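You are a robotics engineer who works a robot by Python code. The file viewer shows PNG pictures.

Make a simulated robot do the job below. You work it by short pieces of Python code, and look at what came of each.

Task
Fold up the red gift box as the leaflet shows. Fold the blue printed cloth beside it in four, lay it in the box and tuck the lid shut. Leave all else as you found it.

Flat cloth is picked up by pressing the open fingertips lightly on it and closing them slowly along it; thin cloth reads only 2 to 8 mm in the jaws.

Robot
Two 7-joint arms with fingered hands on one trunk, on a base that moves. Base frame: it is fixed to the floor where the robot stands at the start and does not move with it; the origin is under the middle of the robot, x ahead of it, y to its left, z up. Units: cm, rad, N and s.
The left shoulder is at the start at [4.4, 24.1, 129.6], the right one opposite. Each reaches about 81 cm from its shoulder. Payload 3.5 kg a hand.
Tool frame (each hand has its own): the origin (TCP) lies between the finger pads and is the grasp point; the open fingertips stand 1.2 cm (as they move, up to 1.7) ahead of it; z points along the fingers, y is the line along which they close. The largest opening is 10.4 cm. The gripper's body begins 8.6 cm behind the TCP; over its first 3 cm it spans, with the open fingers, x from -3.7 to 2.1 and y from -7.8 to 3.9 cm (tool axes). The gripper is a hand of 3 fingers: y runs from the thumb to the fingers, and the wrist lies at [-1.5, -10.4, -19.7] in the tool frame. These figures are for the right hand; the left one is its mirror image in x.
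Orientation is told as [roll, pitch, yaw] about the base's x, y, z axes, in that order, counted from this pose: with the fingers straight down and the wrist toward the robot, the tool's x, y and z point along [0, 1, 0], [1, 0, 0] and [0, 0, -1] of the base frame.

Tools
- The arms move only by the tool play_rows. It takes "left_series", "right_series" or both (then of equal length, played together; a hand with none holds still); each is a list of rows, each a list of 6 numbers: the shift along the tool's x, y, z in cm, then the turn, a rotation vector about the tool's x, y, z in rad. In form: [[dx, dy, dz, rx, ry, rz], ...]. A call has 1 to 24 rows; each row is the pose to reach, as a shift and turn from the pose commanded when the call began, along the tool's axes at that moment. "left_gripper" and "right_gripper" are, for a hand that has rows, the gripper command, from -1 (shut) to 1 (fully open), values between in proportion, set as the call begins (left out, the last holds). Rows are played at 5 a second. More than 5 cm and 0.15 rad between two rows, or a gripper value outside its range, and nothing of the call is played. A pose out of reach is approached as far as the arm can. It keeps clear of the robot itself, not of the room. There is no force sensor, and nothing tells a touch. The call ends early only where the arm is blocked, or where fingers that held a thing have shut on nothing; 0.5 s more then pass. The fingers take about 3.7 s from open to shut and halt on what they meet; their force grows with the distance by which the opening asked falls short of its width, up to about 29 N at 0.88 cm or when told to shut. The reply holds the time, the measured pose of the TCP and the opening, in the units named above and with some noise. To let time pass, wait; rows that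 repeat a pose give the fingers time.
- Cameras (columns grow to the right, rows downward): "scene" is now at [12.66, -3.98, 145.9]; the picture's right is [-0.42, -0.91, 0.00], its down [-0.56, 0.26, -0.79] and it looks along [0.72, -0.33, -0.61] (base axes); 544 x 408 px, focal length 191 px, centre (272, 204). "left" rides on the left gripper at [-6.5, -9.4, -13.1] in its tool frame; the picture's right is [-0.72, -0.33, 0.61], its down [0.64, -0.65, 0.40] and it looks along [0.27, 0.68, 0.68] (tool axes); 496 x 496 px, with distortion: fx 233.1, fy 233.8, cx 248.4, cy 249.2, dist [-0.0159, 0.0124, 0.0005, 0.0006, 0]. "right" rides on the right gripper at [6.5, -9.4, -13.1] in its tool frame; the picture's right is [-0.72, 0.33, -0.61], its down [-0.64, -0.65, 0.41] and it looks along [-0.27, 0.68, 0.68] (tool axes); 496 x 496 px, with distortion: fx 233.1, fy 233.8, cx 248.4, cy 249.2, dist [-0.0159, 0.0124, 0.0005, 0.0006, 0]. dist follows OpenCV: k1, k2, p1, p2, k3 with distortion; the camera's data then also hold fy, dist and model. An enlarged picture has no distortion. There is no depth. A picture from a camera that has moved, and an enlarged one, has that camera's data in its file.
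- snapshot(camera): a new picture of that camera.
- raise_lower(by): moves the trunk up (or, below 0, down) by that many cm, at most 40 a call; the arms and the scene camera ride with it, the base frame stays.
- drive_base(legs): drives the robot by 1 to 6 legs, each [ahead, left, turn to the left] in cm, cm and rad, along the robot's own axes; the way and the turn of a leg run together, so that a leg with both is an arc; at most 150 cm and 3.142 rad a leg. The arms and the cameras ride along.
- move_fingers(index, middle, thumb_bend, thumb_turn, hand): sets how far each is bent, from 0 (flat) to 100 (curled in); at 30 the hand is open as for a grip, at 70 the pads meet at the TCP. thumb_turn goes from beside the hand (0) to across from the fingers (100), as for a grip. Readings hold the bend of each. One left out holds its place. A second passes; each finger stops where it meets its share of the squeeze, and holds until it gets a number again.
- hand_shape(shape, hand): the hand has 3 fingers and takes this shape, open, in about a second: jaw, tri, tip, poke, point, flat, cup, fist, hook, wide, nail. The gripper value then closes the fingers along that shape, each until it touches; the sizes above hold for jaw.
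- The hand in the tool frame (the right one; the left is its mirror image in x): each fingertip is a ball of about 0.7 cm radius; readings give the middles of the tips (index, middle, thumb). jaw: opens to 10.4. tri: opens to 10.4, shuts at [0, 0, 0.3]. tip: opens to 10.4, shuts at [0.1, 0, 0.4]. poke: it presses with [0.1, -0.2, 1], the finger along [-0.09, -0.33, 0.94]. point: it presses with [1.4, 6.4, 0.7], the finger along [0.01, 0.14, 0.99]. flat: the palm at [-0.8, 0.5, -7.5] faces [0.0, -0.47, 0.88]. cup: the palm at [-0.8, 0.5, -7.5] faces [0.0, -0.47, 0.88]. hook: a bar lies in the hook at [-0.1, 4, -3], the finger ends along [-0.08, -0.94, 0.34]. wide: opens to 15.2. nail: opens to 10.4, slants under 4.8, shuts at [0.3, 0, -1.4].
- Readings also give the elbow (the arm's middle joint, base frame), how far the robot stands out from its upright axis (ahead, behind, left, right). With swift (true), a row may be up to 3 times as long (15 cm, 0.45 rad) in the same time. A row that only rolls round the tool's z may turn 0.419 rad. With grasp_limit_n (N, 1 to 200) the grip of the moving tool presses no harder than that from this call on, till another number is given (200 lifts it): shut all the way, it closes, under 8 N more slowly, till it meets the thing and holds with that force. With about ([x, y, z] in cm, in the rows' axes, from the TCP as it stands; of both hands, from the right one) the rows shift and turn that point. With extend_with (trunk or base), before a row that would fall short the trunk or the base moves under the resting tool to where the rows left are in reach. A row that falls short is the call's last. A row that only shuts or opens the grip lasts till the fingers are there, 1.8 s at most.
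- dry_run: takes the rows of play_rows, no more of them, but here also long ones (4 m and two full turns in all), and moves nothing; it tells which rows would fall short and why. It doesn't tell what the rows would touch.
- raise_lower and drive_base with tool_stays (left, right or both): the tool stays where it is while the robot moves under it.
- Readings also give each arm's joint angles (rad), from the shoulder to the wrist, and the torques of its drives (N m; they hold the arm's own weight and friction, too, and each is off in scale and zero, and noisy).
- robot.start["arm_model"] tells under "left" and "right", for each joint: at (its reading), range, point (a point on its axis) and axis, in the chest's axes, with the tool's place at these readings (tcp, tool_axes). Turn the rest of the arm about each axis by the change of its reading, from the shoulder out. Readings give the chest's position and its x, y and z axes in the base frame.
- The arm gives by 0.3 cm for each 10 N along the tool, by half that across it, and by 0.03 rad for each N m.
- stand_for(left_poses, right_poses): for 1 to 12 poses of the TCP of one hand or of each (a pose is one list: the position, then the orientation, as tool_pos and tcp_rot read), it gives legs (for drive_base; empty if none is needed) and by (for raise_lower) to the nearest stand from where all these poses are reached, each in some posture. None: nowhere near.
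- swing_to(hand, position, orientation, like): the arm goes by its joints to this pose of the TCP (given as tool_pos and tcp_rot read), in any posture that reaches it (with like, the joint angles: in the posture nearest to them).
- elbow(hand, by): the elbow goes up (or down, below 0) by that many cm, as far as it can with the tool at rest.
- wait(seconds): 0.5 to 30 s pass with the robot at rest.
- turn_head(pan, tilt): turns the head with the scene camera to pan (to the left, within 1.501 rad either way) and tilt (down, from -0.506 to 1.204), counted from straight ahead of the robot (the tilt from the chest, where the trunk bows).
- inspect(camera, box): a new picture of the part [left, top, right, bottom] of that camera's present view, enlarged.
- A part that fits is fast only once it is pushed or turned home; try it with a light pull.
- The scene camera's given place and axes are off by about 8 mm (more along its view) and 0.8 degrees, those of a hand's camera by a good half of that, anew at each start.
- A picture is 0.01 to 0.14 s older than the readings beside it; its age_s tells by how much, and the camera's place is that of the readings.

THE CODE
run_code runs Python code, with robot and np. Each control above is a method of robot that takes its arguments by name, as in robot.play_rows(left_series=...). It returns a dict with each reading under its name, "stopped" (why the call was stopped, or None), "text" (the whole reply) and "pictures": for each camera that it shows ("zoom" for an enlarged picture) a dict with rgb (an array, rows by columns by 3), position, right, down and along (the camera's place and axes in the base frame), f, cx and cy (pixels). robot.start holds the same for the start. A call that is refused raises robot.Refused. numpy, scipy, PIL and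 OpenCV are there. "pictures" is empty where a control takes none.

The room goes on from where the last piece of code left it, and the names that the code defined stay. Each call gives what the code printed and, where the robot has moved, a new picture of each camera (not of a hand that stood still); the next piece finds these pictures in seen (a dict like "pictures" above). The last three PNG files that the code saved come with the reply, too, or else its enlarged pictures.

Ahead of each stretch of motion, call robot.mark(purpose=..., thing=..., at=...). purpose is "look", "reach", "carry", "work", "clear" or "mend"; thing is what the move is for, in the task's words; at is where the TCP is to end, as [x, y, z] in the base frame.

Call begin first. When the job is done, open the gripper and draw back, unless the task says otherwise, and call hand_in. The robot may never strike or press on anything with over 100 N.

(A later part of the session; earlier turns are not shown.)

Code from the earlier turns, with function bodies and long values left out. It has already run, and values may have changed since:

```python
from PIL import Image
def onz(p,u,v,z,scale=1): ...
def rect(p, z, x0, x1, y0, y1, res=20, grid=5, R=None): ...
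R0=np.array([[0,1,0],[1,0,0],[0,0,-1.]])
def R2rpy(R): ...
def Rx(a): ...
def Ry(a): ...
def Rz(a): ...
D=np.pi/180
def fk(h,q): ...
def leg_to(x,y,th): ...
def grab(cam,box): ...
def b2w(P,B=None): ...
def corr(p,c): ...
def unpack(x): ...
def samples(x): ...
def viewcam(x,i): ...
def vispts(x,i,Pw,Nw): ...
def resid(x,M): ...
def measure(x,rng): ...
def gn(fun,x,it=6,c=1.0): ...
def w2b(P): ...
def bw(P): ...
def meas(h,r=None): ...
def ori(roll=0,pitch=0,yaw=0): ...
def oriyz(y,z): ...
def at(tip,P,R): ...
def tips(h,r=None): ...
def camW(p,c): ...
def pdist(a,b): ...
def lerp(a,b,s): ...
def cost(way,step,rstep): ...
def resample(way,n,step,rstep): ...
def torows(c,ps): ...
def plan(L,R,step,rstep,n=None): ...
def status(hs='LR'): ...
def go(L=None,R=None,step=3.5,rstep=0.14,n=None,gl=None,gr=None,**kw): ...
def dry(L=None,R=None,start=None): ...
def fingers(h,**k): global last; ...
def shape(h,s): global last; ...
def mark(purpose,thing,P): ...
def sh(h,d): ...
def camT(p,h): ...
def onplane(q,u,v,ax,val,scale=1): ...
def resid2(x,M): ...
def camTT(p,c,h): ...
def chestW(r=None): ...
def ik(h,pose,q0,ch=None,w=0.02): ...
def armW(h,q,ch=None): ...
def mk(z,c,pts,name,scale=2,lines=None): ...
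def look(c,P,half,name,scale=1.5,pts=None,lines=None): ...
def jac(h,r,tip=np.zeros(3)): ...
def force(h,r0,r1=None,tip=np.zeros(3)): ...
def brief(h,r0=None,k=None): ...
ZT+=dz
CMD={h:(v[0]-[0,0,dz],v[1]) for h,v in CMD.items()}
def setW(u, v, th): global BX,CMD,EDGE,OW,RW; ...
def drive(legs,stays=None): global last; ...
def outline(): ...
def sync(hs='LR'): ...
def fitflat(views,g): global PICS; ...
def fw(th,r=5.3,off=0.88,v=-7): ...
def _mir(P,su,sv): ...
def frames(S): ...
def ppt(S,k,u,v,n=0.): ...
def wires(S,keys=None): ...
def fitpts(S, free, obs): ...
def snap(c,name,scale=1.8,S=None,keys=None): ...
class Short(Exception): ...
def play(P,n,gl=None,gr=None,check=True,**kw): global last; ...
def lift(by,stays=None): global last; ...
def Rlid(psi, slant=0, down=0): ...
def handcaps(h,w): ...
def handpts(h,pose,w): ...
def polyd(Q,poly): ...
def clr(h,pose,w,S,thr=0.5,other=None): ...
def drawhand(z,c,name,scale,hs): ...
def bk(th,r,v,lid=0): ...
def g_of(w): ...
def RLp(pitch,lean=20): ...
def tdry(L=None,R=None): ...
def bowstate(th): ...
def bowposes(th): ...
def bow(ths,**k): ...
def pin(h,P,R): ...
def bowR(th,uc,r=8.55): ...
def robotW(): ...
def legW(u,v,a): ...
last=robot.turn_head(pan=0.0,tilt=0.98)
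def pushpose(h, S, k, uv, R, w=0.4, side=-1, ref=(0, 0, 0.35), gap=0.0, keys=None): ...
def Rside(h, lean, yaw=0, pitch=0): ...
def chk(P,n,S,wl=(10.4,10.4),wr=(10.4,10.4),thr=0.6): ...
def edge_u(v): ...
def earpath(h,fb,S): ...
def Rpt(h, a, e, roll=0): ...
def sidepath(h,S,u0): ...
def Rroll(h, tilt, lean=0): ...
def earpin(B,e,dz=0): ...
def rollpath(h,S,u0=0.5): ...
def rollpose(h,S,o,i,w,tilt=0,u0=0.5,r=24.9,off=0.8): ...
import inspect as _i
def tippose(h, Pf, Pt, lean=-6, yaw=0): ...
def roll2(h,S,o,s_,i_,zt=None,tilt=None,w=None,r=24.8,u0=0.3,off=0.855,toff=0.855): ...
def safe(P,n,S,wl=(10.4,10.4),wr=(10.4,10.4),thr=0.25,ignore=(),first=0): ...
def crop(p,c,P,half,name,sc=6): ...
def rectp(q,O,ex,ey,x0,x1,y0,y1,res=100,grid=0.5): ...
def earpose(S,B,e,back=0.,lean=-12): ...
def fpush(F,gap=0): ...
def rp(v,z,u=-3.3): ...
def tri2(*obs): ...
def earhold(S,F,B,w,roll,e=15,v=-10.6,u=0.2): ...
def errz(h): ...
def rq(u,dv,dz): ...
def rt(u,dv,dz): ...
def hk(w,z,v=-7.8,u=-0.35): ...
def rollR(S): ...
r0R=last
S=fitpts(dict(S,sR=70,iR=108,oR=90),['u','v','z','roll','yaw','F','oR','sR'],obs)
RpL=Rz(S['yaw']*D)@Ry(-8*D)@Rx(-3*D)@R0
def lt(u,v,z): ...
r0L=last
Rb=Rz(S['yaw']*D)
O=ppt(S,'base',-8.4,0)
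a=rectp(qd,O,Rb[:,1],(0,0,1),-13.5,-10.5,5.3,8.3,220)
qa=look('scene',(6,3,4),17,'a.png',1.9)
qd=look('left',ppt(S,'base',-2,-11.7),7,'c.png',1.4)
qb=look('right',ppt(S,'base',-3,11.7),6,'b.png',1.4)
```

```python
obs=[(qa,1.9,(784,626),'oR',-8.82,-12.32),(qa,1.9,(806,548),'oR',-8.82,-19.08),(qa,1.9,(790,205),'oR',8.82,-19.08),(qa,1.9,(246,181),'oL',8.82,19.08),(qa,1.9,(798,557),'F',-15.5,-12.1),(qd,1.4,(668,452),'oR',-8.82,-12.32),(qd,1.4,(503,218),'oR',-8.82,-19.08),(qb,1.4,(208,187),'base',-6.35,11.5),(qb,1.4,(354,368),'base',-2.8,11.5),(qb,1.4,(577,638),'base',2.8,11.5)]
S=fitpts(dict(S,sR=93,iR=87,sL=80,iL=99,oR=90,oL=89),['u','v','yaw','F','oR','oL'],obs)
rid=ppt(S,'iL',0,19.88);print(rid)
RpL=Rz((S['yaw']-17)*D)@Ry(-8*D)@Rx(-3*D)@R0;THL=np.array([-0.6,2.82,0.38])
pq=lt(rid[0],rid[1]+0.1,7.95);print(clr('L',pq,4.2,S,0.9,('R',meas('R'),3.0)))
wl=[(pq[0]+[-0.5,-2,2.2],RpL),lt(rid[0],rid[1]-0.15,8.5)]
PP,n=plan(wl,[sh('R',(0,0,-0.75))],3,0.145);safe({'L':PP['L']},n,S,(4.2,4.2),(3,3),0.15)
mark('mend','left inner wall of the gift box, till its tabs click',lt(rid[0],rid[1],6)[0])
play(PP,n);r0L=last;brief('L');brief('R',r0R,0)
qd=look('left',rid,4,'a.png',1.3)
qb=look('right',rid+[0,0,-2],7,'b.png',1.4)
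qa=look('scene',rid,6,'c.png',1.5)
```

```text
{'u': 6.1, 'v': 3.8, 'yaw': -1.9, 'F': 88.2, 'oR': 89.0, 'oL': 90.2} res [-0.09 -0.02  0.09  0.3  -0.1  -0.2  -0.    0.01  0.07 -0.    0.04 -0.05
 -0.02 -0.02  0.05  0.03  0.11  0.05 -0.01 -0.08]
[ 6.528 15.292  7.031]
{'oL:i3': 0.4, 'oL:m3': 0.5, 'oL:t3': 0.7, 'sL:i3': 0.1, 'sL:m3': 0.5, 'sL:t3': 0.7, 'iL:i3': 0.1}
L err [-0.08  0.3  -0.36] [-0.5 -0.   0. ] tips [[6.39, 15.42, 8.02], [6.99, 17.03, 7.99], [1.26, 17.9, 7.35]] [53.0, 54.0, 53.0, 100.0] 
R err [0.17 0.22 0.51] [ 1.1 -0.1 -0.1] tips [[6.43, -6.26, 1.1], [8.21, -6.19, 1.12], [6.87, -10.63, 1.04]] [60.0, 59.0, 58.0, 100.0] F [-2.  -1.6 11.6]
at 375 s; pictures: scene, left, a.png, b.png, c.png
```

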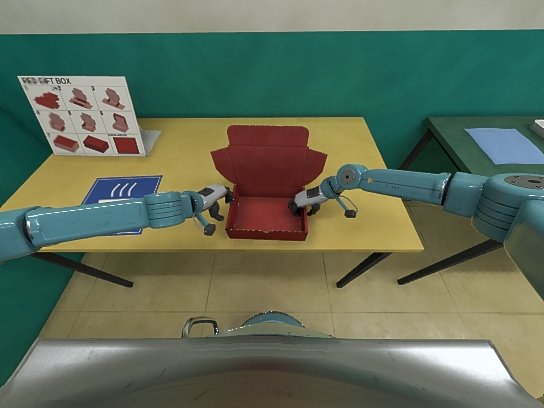

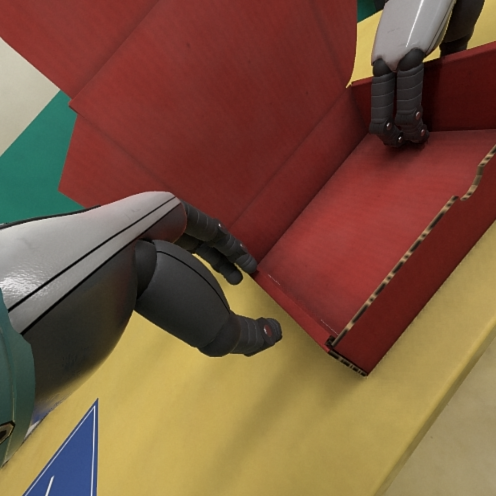

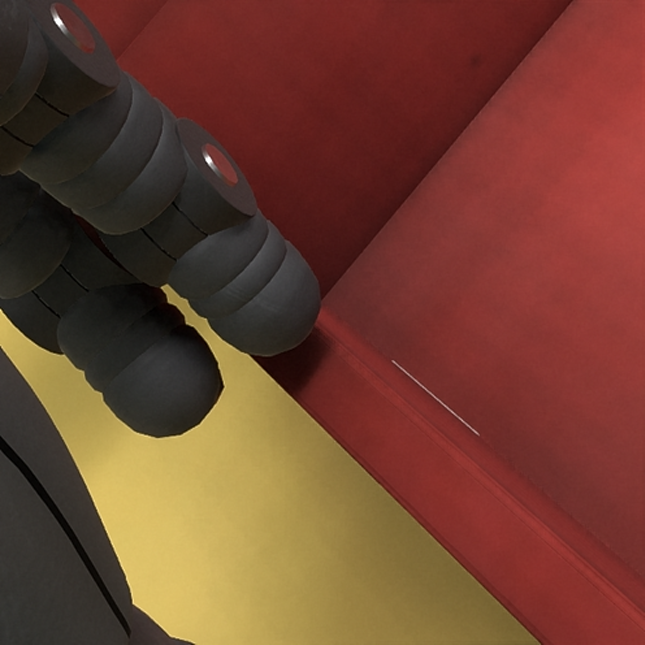

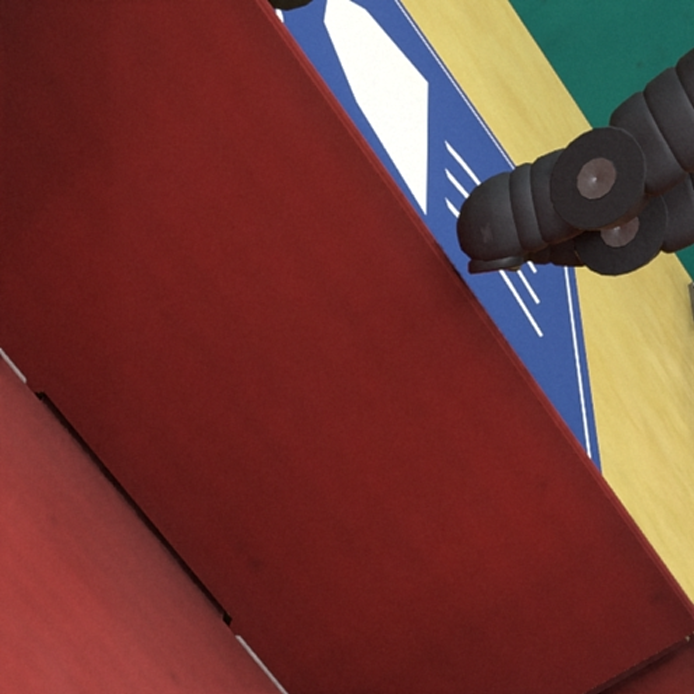

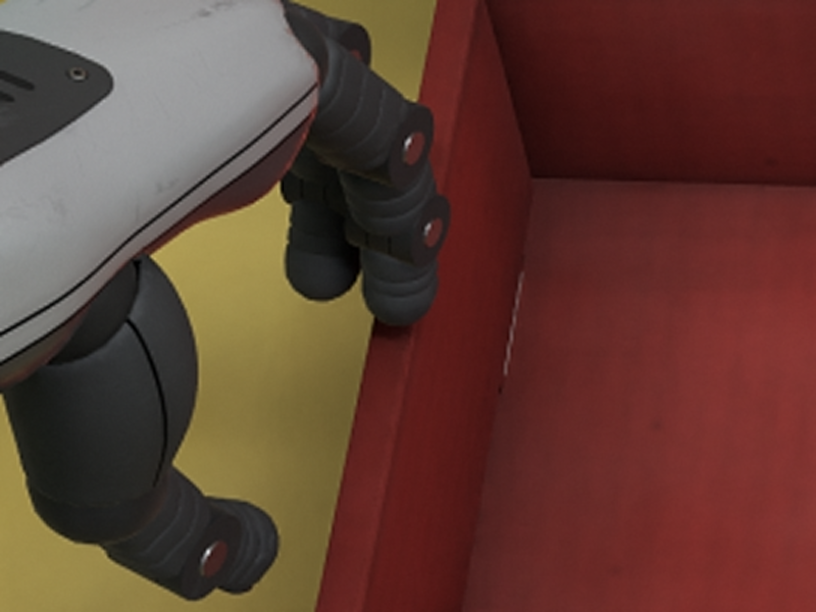

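```python
go(L=[lt(rid[0],rid[1]-0.15,6.85)],n=4);brief('L',r0L,0);brief('R',r0R,0)
qd=look('left',rid,4,'a.png',1.3)
qb=look('right',ppt(S,'base',0,11.6),7.5,'b.png',1.5)
```

```text
L err [0.12 0.16 0.83] [-1.3 -1.6 -0.1] tips [[6.48, 15.36, 7.78], [7.2, 16.89, 7.61], [1.49, 17.76, 6.81]] [56.0, 54.0, 53.0, 100.0] F [-1.7  2.9 20.2]
R err [0.14 0.12 0.59] [ 1.1 -0.2 -0.1] tips [[6.45, -6.27, 1.04], [8.17, -6.29, 1.21], [6.84, -10.73, 1.12]] [59.0, 59.0, 58.0, 100.0] F [-1.2 -3.4 12.3]
at 377 s; pictures: scene, left, a.png, b.png
```

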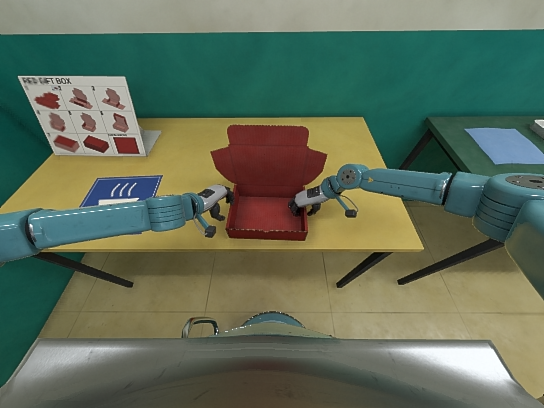

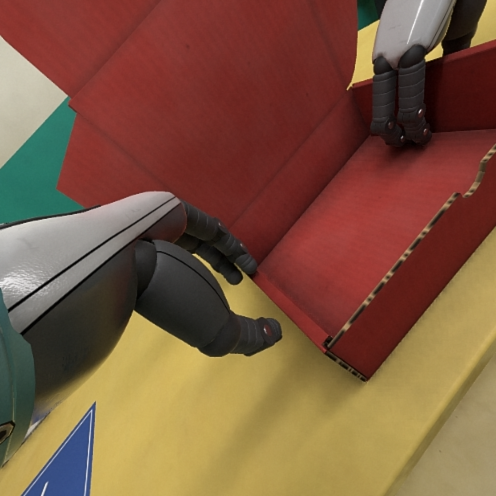

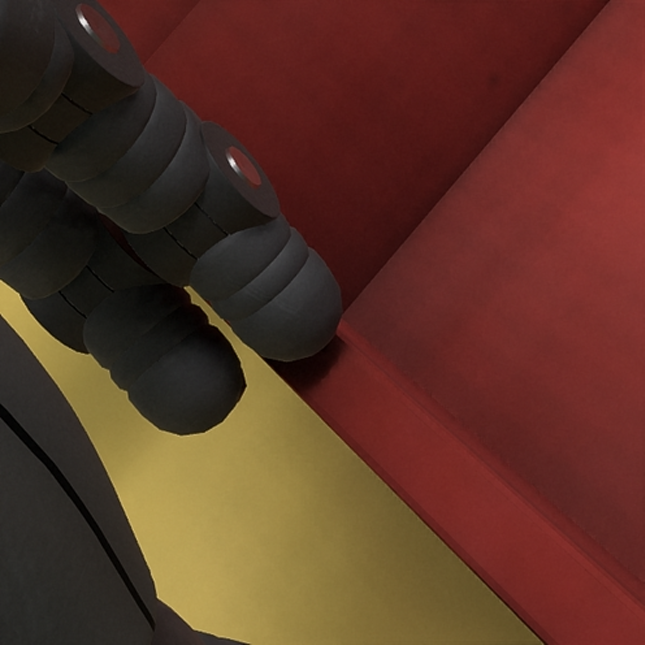

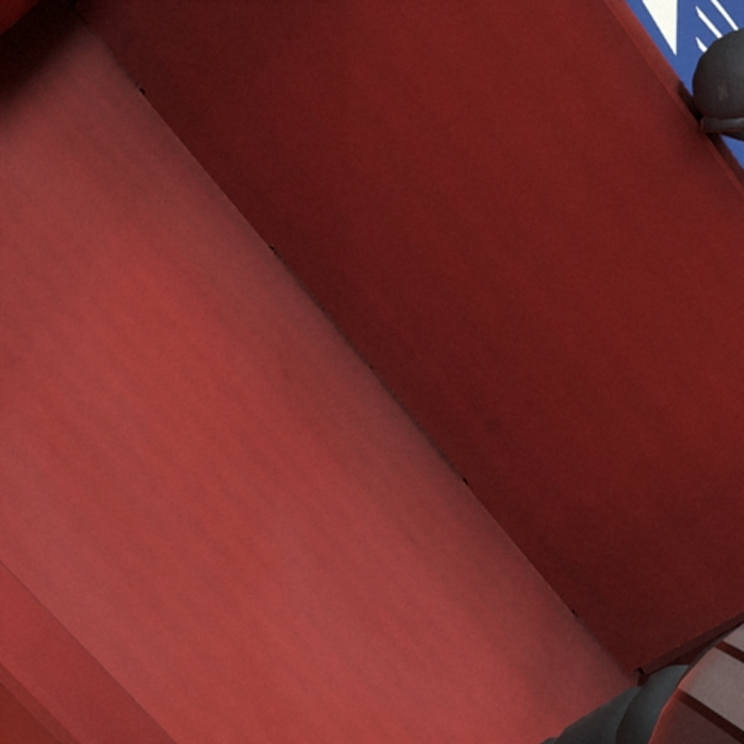

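```python
go(L=[lt(rid[0],rid[1]-0.05,6.35)],n=2);brief('L',r0L,0)
qc=look('right',ppt(S,'base',0,11.6),7.5,'c.png',1.5)
mark('clear','left wall of the gift box',(4,17,12))
go(L=[lt(rid[0],rid[1]-0.1,8.6),lt(rid[0]-2,rid[1]+3,12)],n=4)
qb=look('right',ppt(S,'base',0,11.6),7.5,'b.png',1.5)
qd=look('left',ppt(S,'base',2,-11.6),8,'a.png',1.5)
```

```text
L err [0.08 0.06 1.28] [-1.6 -2.3 -0.2] tips [[6.42, 15.33, 7.7], [7.16, 16.89, 7.6], [1.46, 17.76, 6.72]] [55.0, 54.0, 53.0, 100.0] F [-5.7  4.3 29.1]
at 379 s; pictures: scene, left, c.png, b.png, a.png
```

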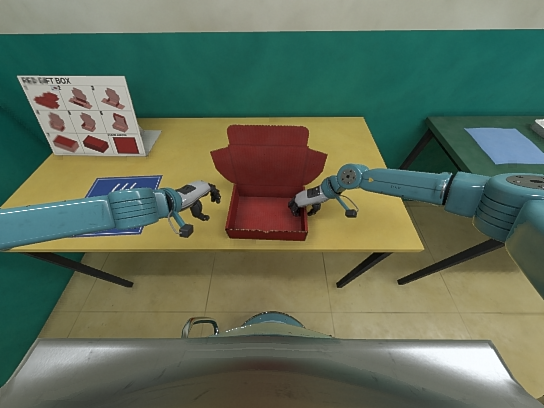

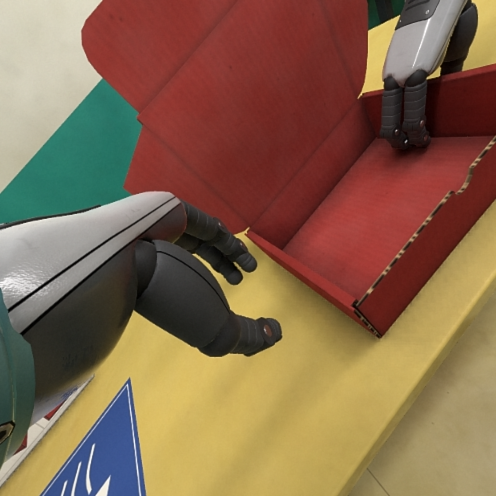

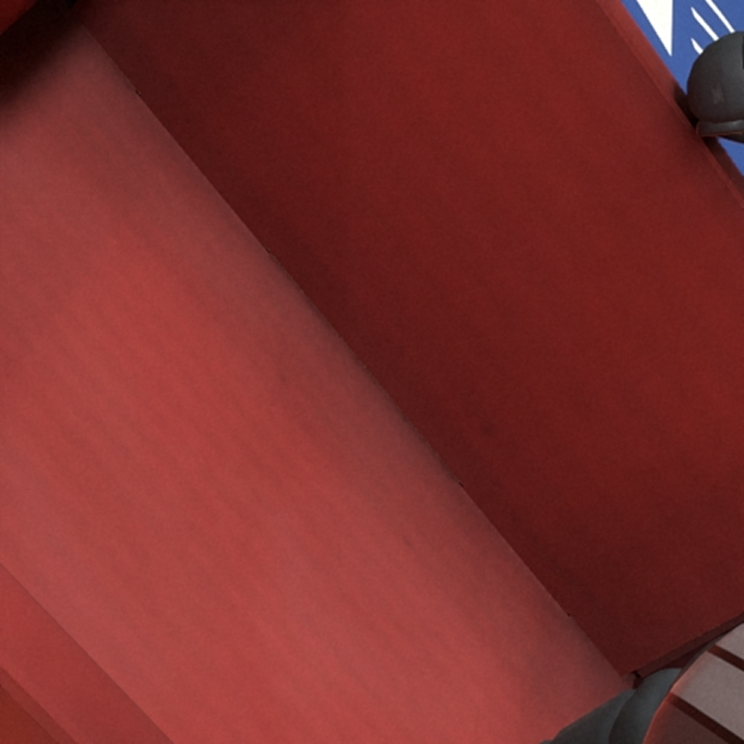

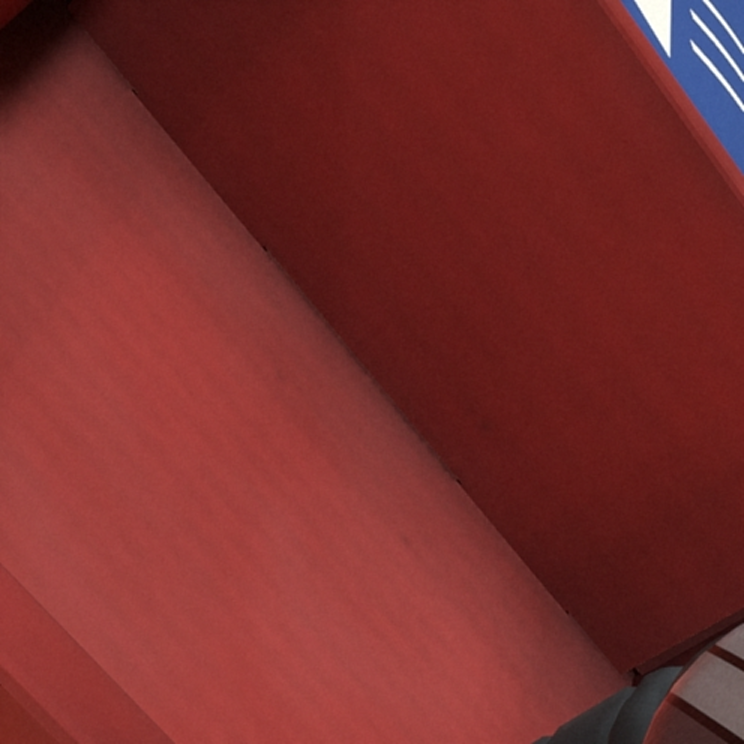

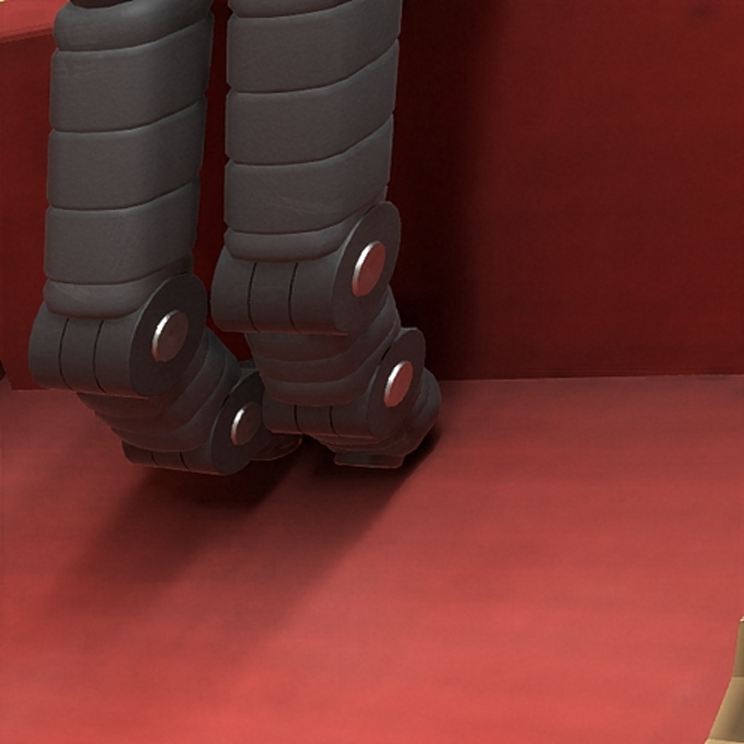

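```python
p=robot.snapshot(camera='scene')['pictures']['scene'];q=camW(p,'scene')
for nm,uv in dict(farL=(97,178),farR=(162,176),nearL=(61,237),nearR=(141,234),standL=(54,155),standR=(147,156),standB=(161,131),tabFL=(0,250),tabBL=(135,118),tabBR=(363,117),tabFR=(423,250)).items(): print(nm,onz(q,*uv,0).round(1))
print(robotW(),chestW()[0]);status()
qa=look('scene',(12,50,0),30,'a.png',1.9)
qb=snap('right','b.png',1.8)
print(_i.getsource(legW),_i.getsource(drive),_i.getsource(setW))
```

```text
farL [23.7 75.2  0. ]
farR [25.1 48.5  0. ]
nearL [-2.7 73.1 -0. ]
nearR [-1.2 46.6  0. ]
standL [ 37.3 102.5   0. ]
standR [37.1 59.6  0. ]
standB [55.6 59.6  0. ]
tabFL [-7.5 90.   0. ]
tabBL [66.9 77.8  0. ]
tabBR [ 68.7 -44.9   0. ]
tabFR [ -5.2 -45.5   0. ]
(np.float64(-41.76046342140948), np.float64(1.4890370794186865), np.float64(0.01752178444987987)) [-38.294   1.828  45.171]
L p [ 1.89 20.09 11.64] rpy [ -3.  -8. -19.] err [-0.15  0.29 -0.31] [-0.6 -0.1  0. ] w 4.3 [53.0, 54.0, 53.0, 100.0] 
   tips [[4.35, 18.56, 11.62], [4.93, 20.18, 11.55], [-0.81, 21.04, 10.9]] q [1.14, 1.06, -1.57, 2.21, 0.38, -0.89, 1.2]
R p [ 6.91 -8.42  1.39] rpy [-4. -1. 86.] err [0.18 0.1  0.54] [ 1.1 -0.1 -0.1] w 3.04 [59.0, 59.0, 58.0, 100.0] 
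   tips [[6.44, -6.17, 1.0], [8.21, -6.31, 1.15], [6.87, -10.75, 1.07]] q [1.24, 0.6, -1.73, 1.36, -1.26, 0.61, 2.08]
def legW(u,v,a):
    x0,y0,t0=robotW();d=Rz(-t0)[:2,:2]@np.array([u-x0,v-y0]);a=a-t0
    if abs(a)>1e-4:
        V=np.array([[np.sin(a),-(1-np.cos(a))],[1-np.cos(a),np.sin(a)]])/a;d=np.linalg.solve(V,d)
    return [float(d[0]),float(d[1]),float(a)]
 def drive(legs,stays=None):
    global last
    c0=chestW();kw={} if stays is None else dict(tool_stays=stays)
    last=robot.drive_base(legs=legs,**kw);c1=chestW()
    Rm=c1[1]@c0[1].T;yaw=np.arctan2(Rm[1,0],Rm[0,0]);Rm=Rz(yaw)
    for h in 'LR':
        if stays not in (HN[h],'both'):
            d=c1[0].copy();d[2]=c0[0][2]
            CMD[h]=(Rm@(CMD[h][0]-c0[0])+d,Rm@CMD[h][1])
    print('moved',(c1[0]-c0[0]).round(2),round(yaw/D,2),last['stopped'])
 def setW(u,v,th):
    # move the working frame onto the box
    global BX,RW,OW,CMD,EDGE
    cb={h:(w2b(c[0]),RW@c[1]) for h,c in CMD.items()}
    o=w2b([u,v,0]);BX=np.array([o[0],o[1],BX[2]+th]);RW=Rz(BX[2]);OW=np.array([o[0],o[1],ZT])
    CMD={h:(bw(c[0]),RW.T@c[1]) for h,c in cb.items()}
at 379 s; pictures: a.png, b.png
```

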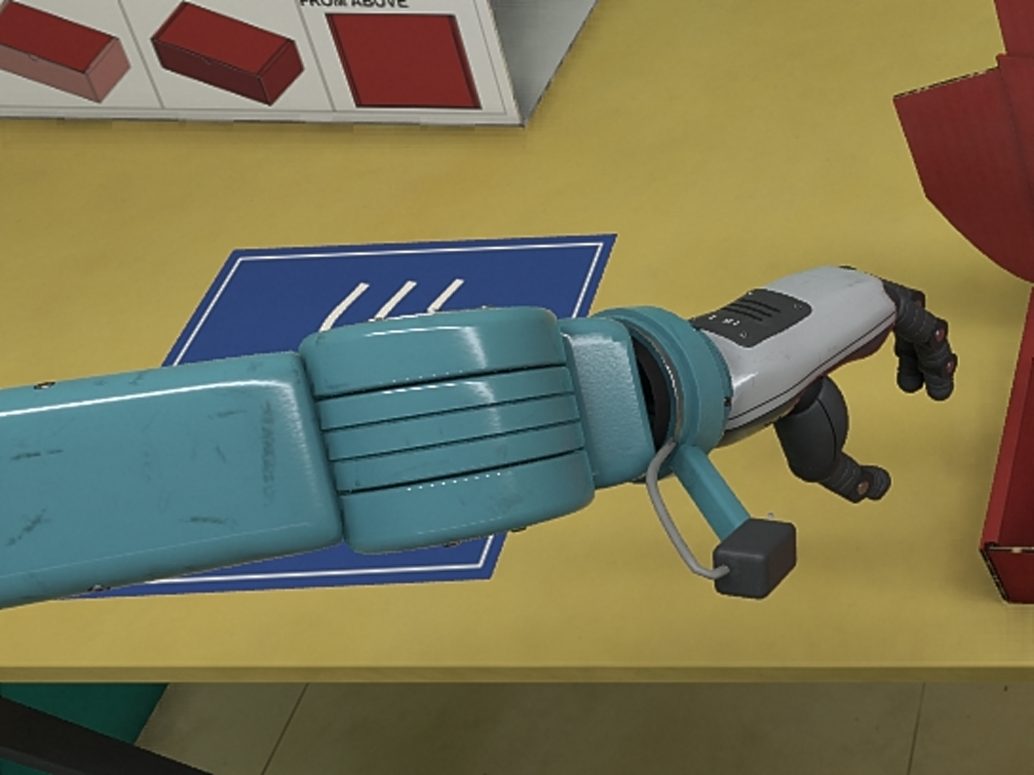

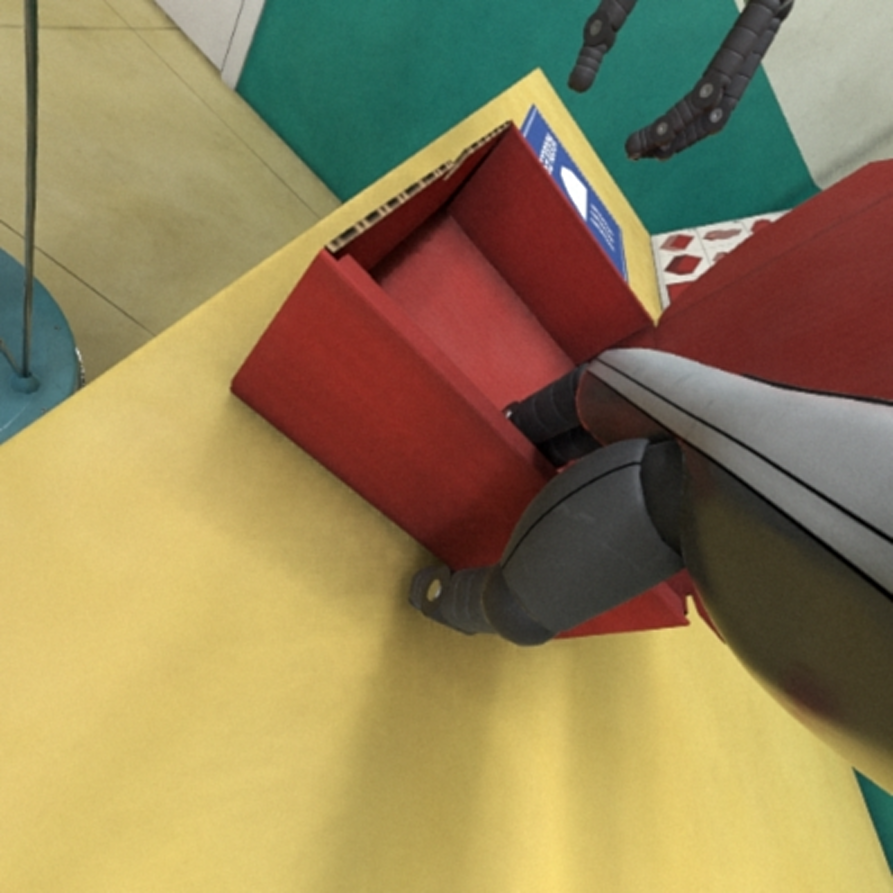

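```python
qa=mk(p,'scene',None,'a.png',2.0)
for uv in [(55,256),(30,293),(2,335),(410,201),(500,201)]: print(uv,onz(q,*uv,-80.07).round(1))
print(last['stands out'],bw(last['left_elbow']),bw(last['right_elbow']))
```

```text
(55, 256) [ 16.9 165.7 -80.1]
(30, 293) [ -8.5 165.7 -80.1]
(2, 335) [-31.9 165.6 -80.1]
(410, 201) [  71.3 -117.2  -80.1]
(500, 201) [  72.4 -195.6  -80.1]
[53.0, 24.0, 55.0, 46.0] [-22.052  51.076  36.331] [-11.574 -36.415  33.731]
at 379 s; pictures: a.png
```

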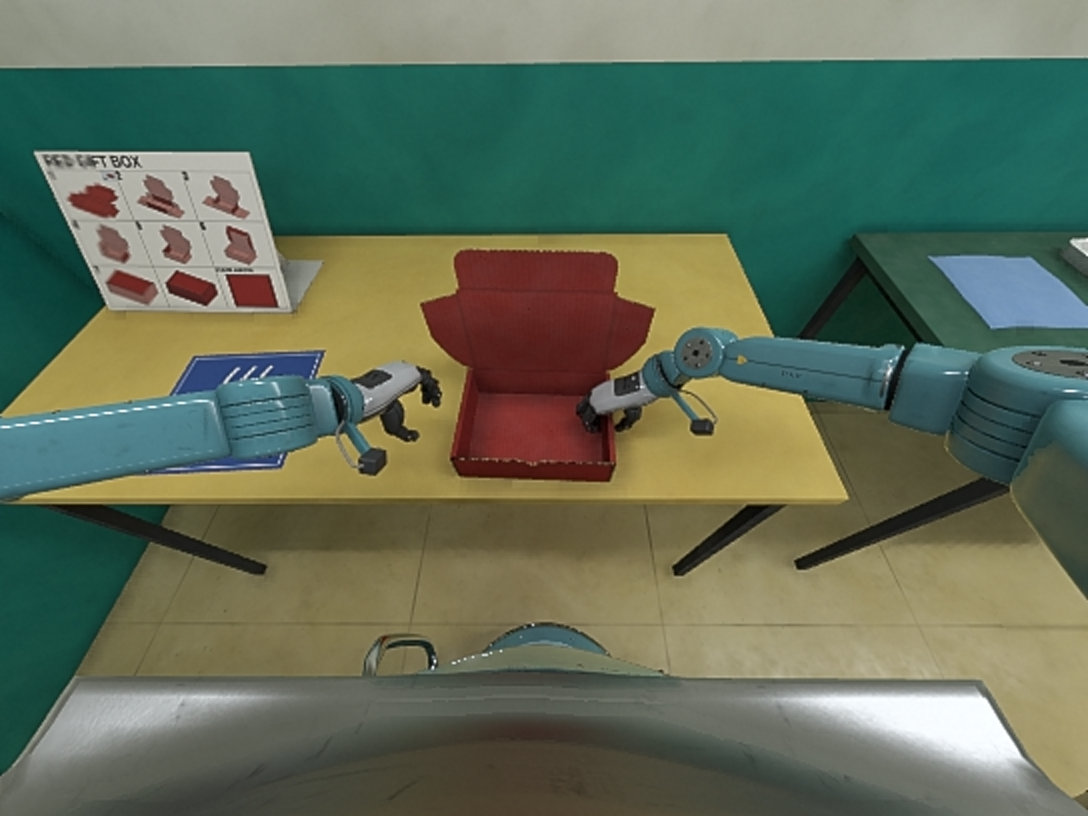

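```python
import inspect as _i
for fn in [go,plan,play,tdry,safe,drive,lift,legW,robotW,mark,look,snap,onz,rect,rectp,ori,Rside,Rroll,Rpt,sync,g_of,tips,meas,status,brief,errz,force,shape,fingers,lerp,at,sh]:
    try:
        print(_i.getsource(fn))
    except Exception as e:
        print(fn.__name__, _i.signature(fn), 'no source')
status()
print(S)
```

```text
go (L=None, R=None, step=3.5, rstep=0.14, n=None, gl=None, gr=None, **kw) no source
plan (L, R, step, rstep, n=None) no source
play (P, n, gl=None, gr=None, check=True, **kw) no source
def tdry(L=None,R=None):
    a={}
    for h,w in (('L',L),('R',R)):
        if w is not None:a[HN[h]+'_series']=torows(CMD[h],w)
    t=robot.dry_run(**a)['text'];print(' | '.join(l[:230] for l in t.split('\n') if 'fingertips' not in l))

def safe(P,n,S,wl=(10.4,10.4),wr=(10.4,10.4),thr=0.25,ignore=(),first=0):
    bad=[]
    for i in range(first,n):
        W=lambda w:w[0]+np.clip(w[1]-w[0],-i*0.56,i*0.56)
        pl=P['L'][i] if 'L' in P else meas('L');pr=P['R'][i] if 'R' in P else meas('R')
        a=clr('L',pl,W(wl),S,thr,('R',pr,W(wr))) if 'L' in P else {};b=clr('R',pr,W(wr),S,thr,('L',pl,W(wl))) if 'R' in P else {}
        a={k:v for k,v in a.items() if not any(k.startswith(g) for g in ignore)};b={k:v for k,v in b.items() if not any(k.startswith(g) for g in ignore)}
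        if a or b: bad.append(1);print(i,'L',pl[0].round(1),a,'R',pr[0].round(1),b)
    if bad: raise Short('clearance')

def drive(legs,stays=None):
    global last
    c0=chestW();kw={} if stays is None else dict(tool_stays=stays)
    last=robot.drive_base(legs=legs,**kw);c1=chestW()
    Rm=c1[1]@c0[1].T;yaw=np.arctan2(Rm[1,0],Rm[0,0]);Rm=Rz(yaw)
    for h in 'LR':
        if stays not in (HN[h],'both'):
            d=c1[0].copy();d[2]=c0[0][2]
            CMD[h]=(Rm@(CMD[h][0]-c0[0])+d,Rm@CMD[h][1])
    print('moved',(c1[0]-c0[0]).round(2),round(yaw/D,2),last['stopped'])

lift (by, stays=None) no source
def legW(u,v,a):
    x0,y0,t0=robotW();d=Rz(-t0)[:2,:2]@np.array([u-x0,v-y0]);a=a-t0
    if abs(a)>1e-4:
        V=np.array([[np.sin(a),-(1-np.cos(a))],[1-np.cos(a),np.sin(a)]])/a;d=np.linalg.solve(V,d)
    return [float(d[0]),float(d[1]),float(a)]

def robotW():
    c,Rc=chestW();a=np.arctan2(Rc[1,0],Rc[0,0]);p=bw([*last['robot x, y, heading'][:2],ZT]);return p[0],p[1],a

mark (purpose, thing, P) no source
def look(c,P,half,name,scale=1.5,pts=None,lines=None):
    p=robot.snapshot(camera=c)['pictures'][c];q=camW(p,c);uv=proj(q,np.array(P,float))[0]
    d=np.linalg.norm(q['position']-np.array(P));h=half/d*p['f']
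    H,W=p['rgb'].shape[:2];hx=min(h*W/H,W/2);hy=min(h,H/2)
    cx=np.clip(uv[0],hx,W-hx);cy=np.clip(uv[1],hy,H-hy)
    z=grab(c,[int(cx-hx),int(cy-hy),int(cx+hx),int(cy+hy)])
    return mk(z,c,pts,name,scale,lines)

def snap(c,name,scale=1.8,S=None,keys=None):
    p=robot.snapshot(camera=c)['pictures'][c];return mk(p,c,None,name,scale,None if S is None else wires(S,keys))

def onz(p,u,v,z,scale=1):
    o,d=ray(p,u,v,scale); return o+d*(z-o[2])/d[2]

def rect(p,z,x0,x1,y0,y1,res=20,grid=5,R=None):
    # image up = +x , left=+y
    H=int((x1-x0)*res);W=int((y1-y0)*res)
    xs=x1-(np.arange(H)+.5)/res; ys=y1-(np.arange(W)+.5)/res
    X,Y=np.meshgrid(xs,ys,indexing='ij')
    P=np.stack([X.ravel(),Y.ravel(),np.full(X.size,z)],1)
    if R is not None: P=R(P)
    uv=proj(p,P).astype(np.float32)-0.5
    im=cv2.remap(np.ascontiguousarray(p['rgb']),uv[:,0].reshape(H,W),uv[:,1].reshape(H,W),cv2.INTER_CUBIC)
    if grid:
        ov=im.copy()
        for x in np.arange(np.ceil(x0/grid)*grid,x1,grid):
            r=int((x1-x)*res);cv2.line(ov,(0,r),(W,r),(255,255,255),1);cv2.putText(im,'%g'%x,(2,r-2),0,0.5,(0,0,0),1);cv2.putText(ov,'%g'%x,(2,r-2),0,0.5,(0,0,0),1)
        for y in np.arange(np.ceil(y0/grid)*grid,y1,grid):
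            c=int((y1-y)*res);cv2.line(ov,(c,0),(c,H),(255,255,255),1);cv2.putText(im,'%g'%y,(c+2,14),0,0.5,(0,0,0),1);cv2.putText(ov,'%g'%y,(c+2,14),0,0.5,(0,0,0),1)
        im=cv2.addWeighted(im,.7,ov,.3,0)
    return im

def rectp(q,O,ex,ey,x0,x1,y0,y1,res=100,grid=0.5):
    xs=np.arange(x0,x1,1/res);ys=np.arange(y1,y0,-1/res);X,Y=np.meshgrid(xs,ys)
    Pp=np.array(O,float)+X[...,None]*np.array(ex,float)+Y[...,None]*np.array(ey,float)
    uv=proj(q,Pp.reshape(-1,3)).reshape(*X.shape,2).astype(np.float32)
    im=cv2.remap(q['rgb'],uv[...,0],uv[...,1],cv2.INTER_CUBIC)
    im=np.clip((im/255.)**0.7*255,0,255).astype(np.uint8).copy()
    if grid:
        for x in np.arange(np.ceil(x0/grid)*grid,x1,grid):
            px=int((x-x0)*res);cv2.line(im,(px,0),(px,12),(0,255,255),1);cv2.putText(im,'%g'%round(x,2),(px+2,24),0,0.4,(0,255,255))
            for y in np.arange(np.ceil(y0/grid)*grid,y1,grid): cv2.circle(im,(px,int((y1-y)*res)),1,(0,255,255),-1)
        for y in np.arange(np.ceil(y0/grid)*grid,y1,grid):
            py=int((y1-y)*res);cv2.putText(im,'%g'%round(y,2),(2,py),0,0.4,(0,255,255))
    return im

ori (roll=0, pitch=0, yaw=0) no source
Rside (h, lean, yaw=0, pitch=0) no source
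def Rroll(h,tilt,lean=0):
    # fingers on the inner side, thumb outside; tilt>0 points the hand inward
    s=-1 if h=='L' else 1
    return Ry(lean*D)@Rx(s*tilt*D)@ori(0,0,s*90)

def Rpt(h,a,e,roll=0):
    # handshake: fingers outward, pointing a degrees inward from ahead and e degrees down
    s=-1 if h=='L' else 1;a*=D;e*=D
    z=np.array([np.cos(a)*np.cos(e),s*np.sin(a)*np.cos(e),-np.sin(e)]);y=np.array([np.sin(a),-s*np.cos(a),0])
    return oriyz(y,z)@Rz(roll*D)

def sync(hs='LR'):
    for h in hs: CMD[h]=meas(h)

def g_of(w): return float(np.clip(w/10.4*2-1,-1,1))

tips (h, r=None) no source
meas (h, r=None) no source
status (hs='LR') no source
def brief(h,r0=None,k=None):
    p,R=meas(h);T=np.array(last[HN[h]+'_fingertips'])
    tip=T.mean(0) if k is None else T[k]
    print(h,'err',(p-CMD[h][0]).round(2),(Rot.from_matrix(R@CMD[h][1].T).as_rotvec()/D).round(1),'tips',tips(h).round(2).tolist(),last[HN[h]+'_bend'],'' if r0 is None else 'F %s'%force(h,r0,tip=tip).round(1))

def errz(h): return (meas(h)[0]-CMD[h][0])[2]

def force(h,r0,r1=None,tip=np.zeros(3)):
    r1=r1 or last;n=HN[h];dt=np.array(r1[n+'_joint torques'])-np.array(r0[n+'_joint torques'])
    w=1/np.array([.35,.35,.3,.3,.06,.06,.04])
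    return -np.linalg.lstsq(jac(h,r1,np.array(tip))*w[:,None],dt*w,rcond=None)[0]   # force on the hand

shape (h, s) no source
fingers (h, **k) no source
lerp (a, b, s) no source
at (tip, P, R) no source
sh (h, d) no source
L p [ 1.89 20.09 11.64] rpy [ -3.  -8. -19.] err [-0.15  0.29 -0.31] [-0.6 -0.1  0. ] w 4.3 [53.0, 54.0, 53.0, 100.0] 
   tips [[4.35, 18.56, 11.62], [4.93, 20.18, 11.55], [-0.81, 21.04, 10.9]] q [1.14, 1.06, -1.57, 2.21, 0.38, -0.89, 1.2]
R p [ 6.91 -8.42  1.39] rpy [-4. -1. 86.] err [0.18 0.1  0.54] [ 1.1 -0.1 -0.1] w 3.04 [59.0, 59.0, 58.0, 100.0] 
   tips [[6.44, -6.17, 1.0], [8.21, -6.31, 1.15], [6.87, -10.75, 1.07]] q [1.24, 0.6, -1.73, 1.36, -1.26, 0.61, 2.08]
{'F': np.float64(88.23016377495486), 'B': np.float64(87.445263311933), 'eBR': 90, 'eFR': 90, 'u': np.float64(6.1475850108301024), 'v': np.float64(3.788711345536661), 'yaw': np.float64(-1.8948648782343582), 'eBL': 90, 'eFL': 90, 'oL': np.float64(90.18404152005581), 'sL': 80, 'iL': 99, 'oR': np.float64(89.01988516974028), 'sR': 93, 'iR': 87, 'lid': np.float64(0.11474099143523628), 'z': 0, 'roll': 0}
at 379 s; pictures: none, as the robot has not moved
```

```python
q=snap('scene','a.png',2.0)
print(robotW(), chestW())
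print(last.keys())
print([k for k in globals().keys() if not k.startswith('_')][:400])
```

```text
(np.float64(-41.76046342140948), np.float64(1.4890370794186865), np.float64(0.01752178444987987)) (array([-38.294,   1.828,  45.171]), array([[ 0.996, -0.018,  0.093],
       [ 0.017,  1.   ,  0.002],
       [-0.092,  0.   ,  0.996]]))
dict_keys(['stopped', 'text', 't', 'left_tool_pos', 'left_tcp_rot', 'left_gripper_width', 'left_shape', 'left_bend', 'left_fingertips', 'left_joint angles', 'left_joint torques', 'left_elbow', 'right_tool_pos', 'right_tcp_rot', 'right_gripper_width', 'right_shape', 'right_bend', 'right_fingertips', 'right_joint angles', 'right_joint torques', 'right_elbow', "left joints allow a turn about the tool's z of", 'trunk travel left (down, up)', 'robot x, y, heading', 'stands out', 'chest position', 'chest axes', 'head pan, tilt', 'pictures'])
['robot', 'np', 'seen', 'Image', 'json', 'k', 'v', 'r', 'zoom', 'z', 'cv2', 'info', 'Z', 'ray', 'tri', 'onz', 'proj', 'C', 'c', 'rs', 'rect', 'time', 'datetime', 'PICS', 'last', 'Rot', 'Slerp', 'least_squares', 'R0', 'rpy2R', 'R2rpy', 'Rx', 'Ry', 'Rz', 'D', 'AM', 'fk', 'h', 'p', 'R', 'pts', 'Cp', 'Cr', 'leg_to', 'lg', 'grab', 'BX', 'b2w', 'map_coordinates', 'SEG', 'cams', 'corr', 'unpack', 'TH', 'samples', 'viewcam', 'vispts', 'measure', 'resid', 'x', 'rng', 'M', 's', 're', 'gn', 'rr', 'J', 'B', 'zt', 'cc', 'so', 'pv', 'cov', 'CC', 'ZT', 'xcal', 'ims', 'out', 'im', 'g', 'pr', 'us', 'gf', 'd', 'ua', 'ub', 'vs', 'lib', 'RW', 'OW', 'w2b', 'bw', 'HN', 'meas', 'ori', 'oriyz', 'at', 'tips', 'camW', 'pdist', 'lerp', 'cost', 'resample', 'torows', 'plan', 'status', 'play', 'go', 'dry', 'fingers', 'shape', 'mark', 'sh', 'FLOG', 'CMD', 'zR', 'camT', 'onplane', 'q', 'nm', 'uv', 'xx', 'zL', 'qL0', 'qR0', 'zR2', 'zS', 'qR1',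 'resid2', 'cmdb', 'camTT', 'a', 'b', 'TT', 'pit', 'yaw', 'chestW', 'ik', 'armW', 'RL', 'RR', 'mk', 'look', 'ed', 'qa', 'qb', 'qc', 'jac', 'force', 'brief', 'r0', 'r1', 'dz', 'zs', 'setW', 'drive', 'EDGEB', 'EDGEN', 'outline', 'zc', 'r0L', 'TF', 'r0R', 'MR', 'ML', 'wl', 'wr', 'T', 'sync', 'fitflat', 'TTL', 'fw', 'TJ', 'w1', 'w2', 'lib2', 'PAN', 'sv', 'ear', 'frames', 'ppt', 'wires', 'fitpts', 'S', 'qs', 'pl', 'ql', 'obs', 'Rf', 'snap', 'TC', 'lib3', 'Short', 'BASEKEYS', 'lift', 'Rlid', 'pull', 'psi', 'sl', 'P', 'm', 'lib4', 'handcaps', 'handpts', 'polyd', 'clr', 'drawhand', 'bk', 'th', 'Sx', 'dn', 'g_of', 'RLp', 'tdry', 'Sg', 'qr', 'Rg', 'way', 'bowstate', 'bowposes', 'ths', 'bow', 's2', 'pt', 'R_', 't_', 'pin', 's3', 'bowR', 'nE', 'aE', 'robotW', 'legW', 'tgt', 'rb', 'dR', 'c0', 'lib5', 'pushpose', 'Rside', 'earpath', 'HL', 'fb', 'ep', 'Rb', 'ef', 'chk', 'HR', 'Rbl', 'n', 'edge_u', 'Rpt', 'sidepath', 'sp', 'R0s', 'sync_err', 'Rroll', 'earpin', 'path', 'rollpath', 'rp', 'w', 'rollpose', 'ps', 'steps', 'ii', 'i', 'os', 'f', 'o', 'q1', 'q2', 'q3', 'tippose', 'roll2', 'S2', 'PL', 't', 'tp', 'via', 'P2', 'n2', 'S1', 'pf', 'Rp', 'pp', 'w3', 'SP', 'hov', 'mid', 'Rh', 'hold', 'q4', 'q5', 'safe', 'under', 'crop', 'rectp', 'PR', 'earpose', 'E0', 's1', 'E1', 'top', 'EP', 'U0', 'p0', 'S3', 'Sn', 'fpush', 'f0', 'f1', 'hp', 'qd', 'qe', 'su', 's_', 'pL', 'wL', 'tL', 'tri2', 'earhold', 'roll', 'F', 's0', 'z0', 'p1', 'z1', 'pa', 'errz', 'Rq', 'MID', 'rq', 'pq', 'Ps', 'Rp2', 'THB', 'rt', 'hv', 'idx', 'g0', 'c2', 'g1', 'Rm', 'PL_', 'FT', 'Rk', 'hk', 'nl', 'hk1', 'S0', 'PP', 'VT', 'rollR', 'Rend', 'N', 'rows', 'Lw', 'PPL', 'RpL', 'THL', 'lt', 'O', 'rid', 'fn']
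at 379 s; pictures: a.png
```

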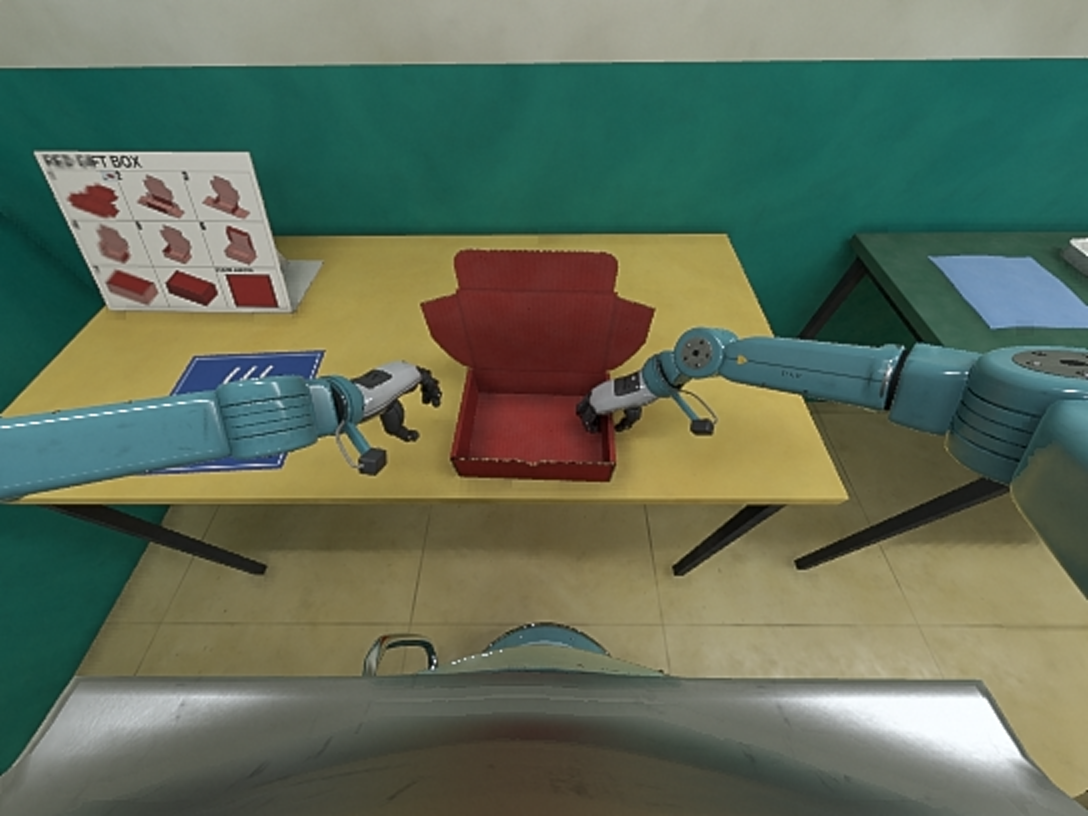

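```python
print(ZT, last['stands out'], last['trunk travel left (down, up)'])
print(onz(q,265,570,-ZT,2.0), onz(q,680,572,-ZT,2.0), onz(q,405,636,-ZT+10,2.0))
print(CMD['R'][0], CMD['L'][0])
pR=CMD['R'][0].copy();Rr=CMD['R'][1]
wR=[(pR+[0.1,0.1,9.6],Rr),(np.array([3.0,-14,13.0]),ori(0,-6,50)),(np.array([2.0,-17,12.5]),ori(0,-6,20))]
P,n=plan(None,wR,3.5,0.14)
print(n)
try: safe(P,n,S,wr=(3,3.5),thr=0.3,first=0)
except Short as e: print(e)
tdry(R=wR)
```

```text
80.06923403597969 [53.0, 24.0, 55.0, 46.0] [-34.7, 40.7]
[ -2.251  98.594 -80.069] [ -0.275 -43.044 -80.069] [-21.221  42.91  -70.069]
[ 6.735 -8.518  0.85 ] [ 2.041 19.798 11.952]
12
every row is in reach
at 379 s; pictures: scene
```

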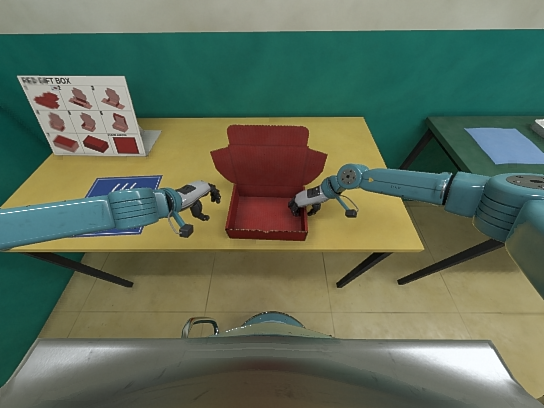

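```python
mark('clear','red gift box',wR[-1][0])
play(P,n)
status()
q=look('scene',[6,-3,3],14,'a.png',1.5)
```

```text
L p [ 1.98 20.1  11.56] rpy [ -3.  -8. -19.] err [-0.07  0.3  -0.39] [-0.5  0.1  0. ] w 4.3 [53.0, 54.0, 53.0, 100.0] 
   tips [[4.44, 18.57, 11.53], [5.01, 20.19, 11.45], [-0.73, 21.05, 10.83]] q [1.14, 1.05, -1.57, 2.21, 0.38, -0.89, 1.2]
R p [  1.97 -17.04  12.35] rpy [ 0. -6. 20.] err [-0.03 -0.04 -0.15] [0.2 0.4 0. ] w 3.08 [59.0, 59.0, 58.0, 100.0] 
   tips [[3.86, -15.68, 12.18], [4.43, -17.36, 12.2], [-0.16, -17.91, 11.84]] q [0.12, 0.14, -0.04, 2.25, -2.83, 1.53, 3.01]
at 382 s; pictures: scene, right, a.png
```

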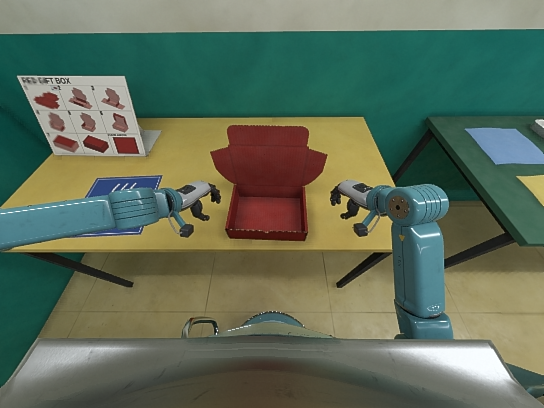

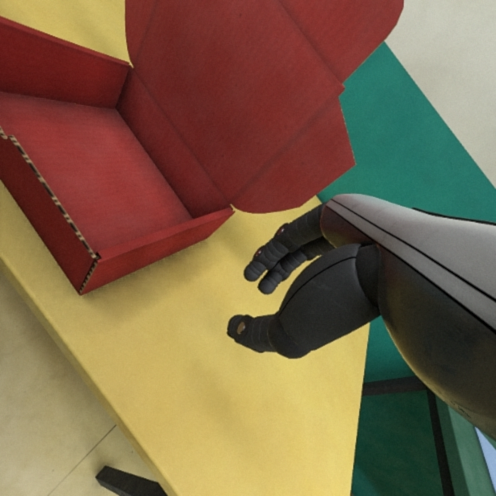

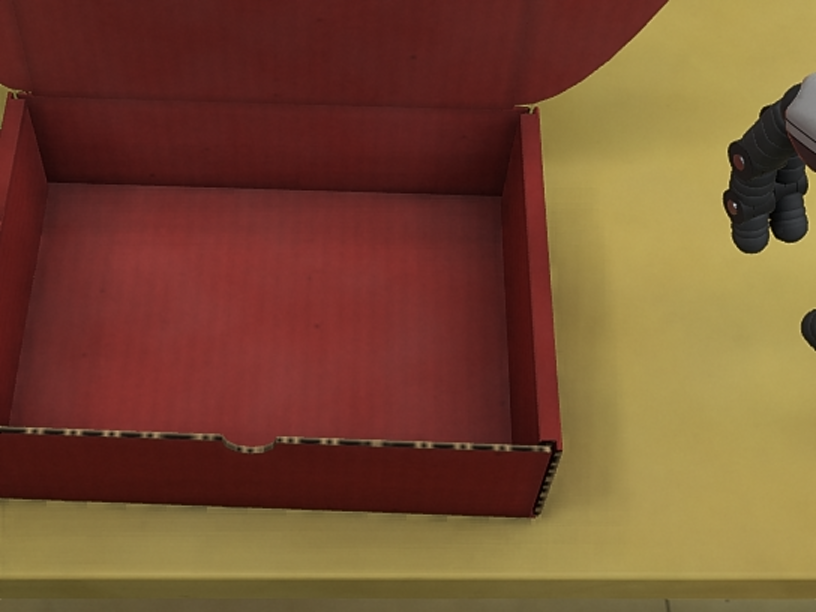

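```python
for h in ('left','right'):
    print(h,[np.round(j['range'],2).tolist() for j in (robot.start['arm_model'][h]['joints'] if 'joints' in robot.start['arm_model'][h] else robot.start['arm_model'][h])] if True else '')
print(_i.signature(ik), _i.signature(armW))
print(last['right_elbow'], last['left_elbow'])
# same poses relative to robot (v offset 59.5)
for name,(u,z,pit) in dict(pinch=(11.2,1.3,0),top=(18,15,0),end=(2,2,-25)).items():
    print(name); tdry(L=[(np.array([u,1.5+11.5,z+10*(name!='top')]),ori(0,pit,3.4))],R=[(np.array([u,1.5-11.5,z+10*(name!='top')]),ori(0,pit,3.4))])
```

```text
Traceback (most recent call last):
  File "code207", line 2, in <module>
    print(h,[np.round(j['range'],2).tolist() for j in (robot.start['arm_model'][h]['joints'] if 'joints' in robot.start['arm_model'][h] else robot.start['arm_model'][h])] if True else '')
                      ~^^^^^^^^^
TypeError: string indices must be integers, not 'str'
at 382 s; pictures: none, as the robot has not moved
```

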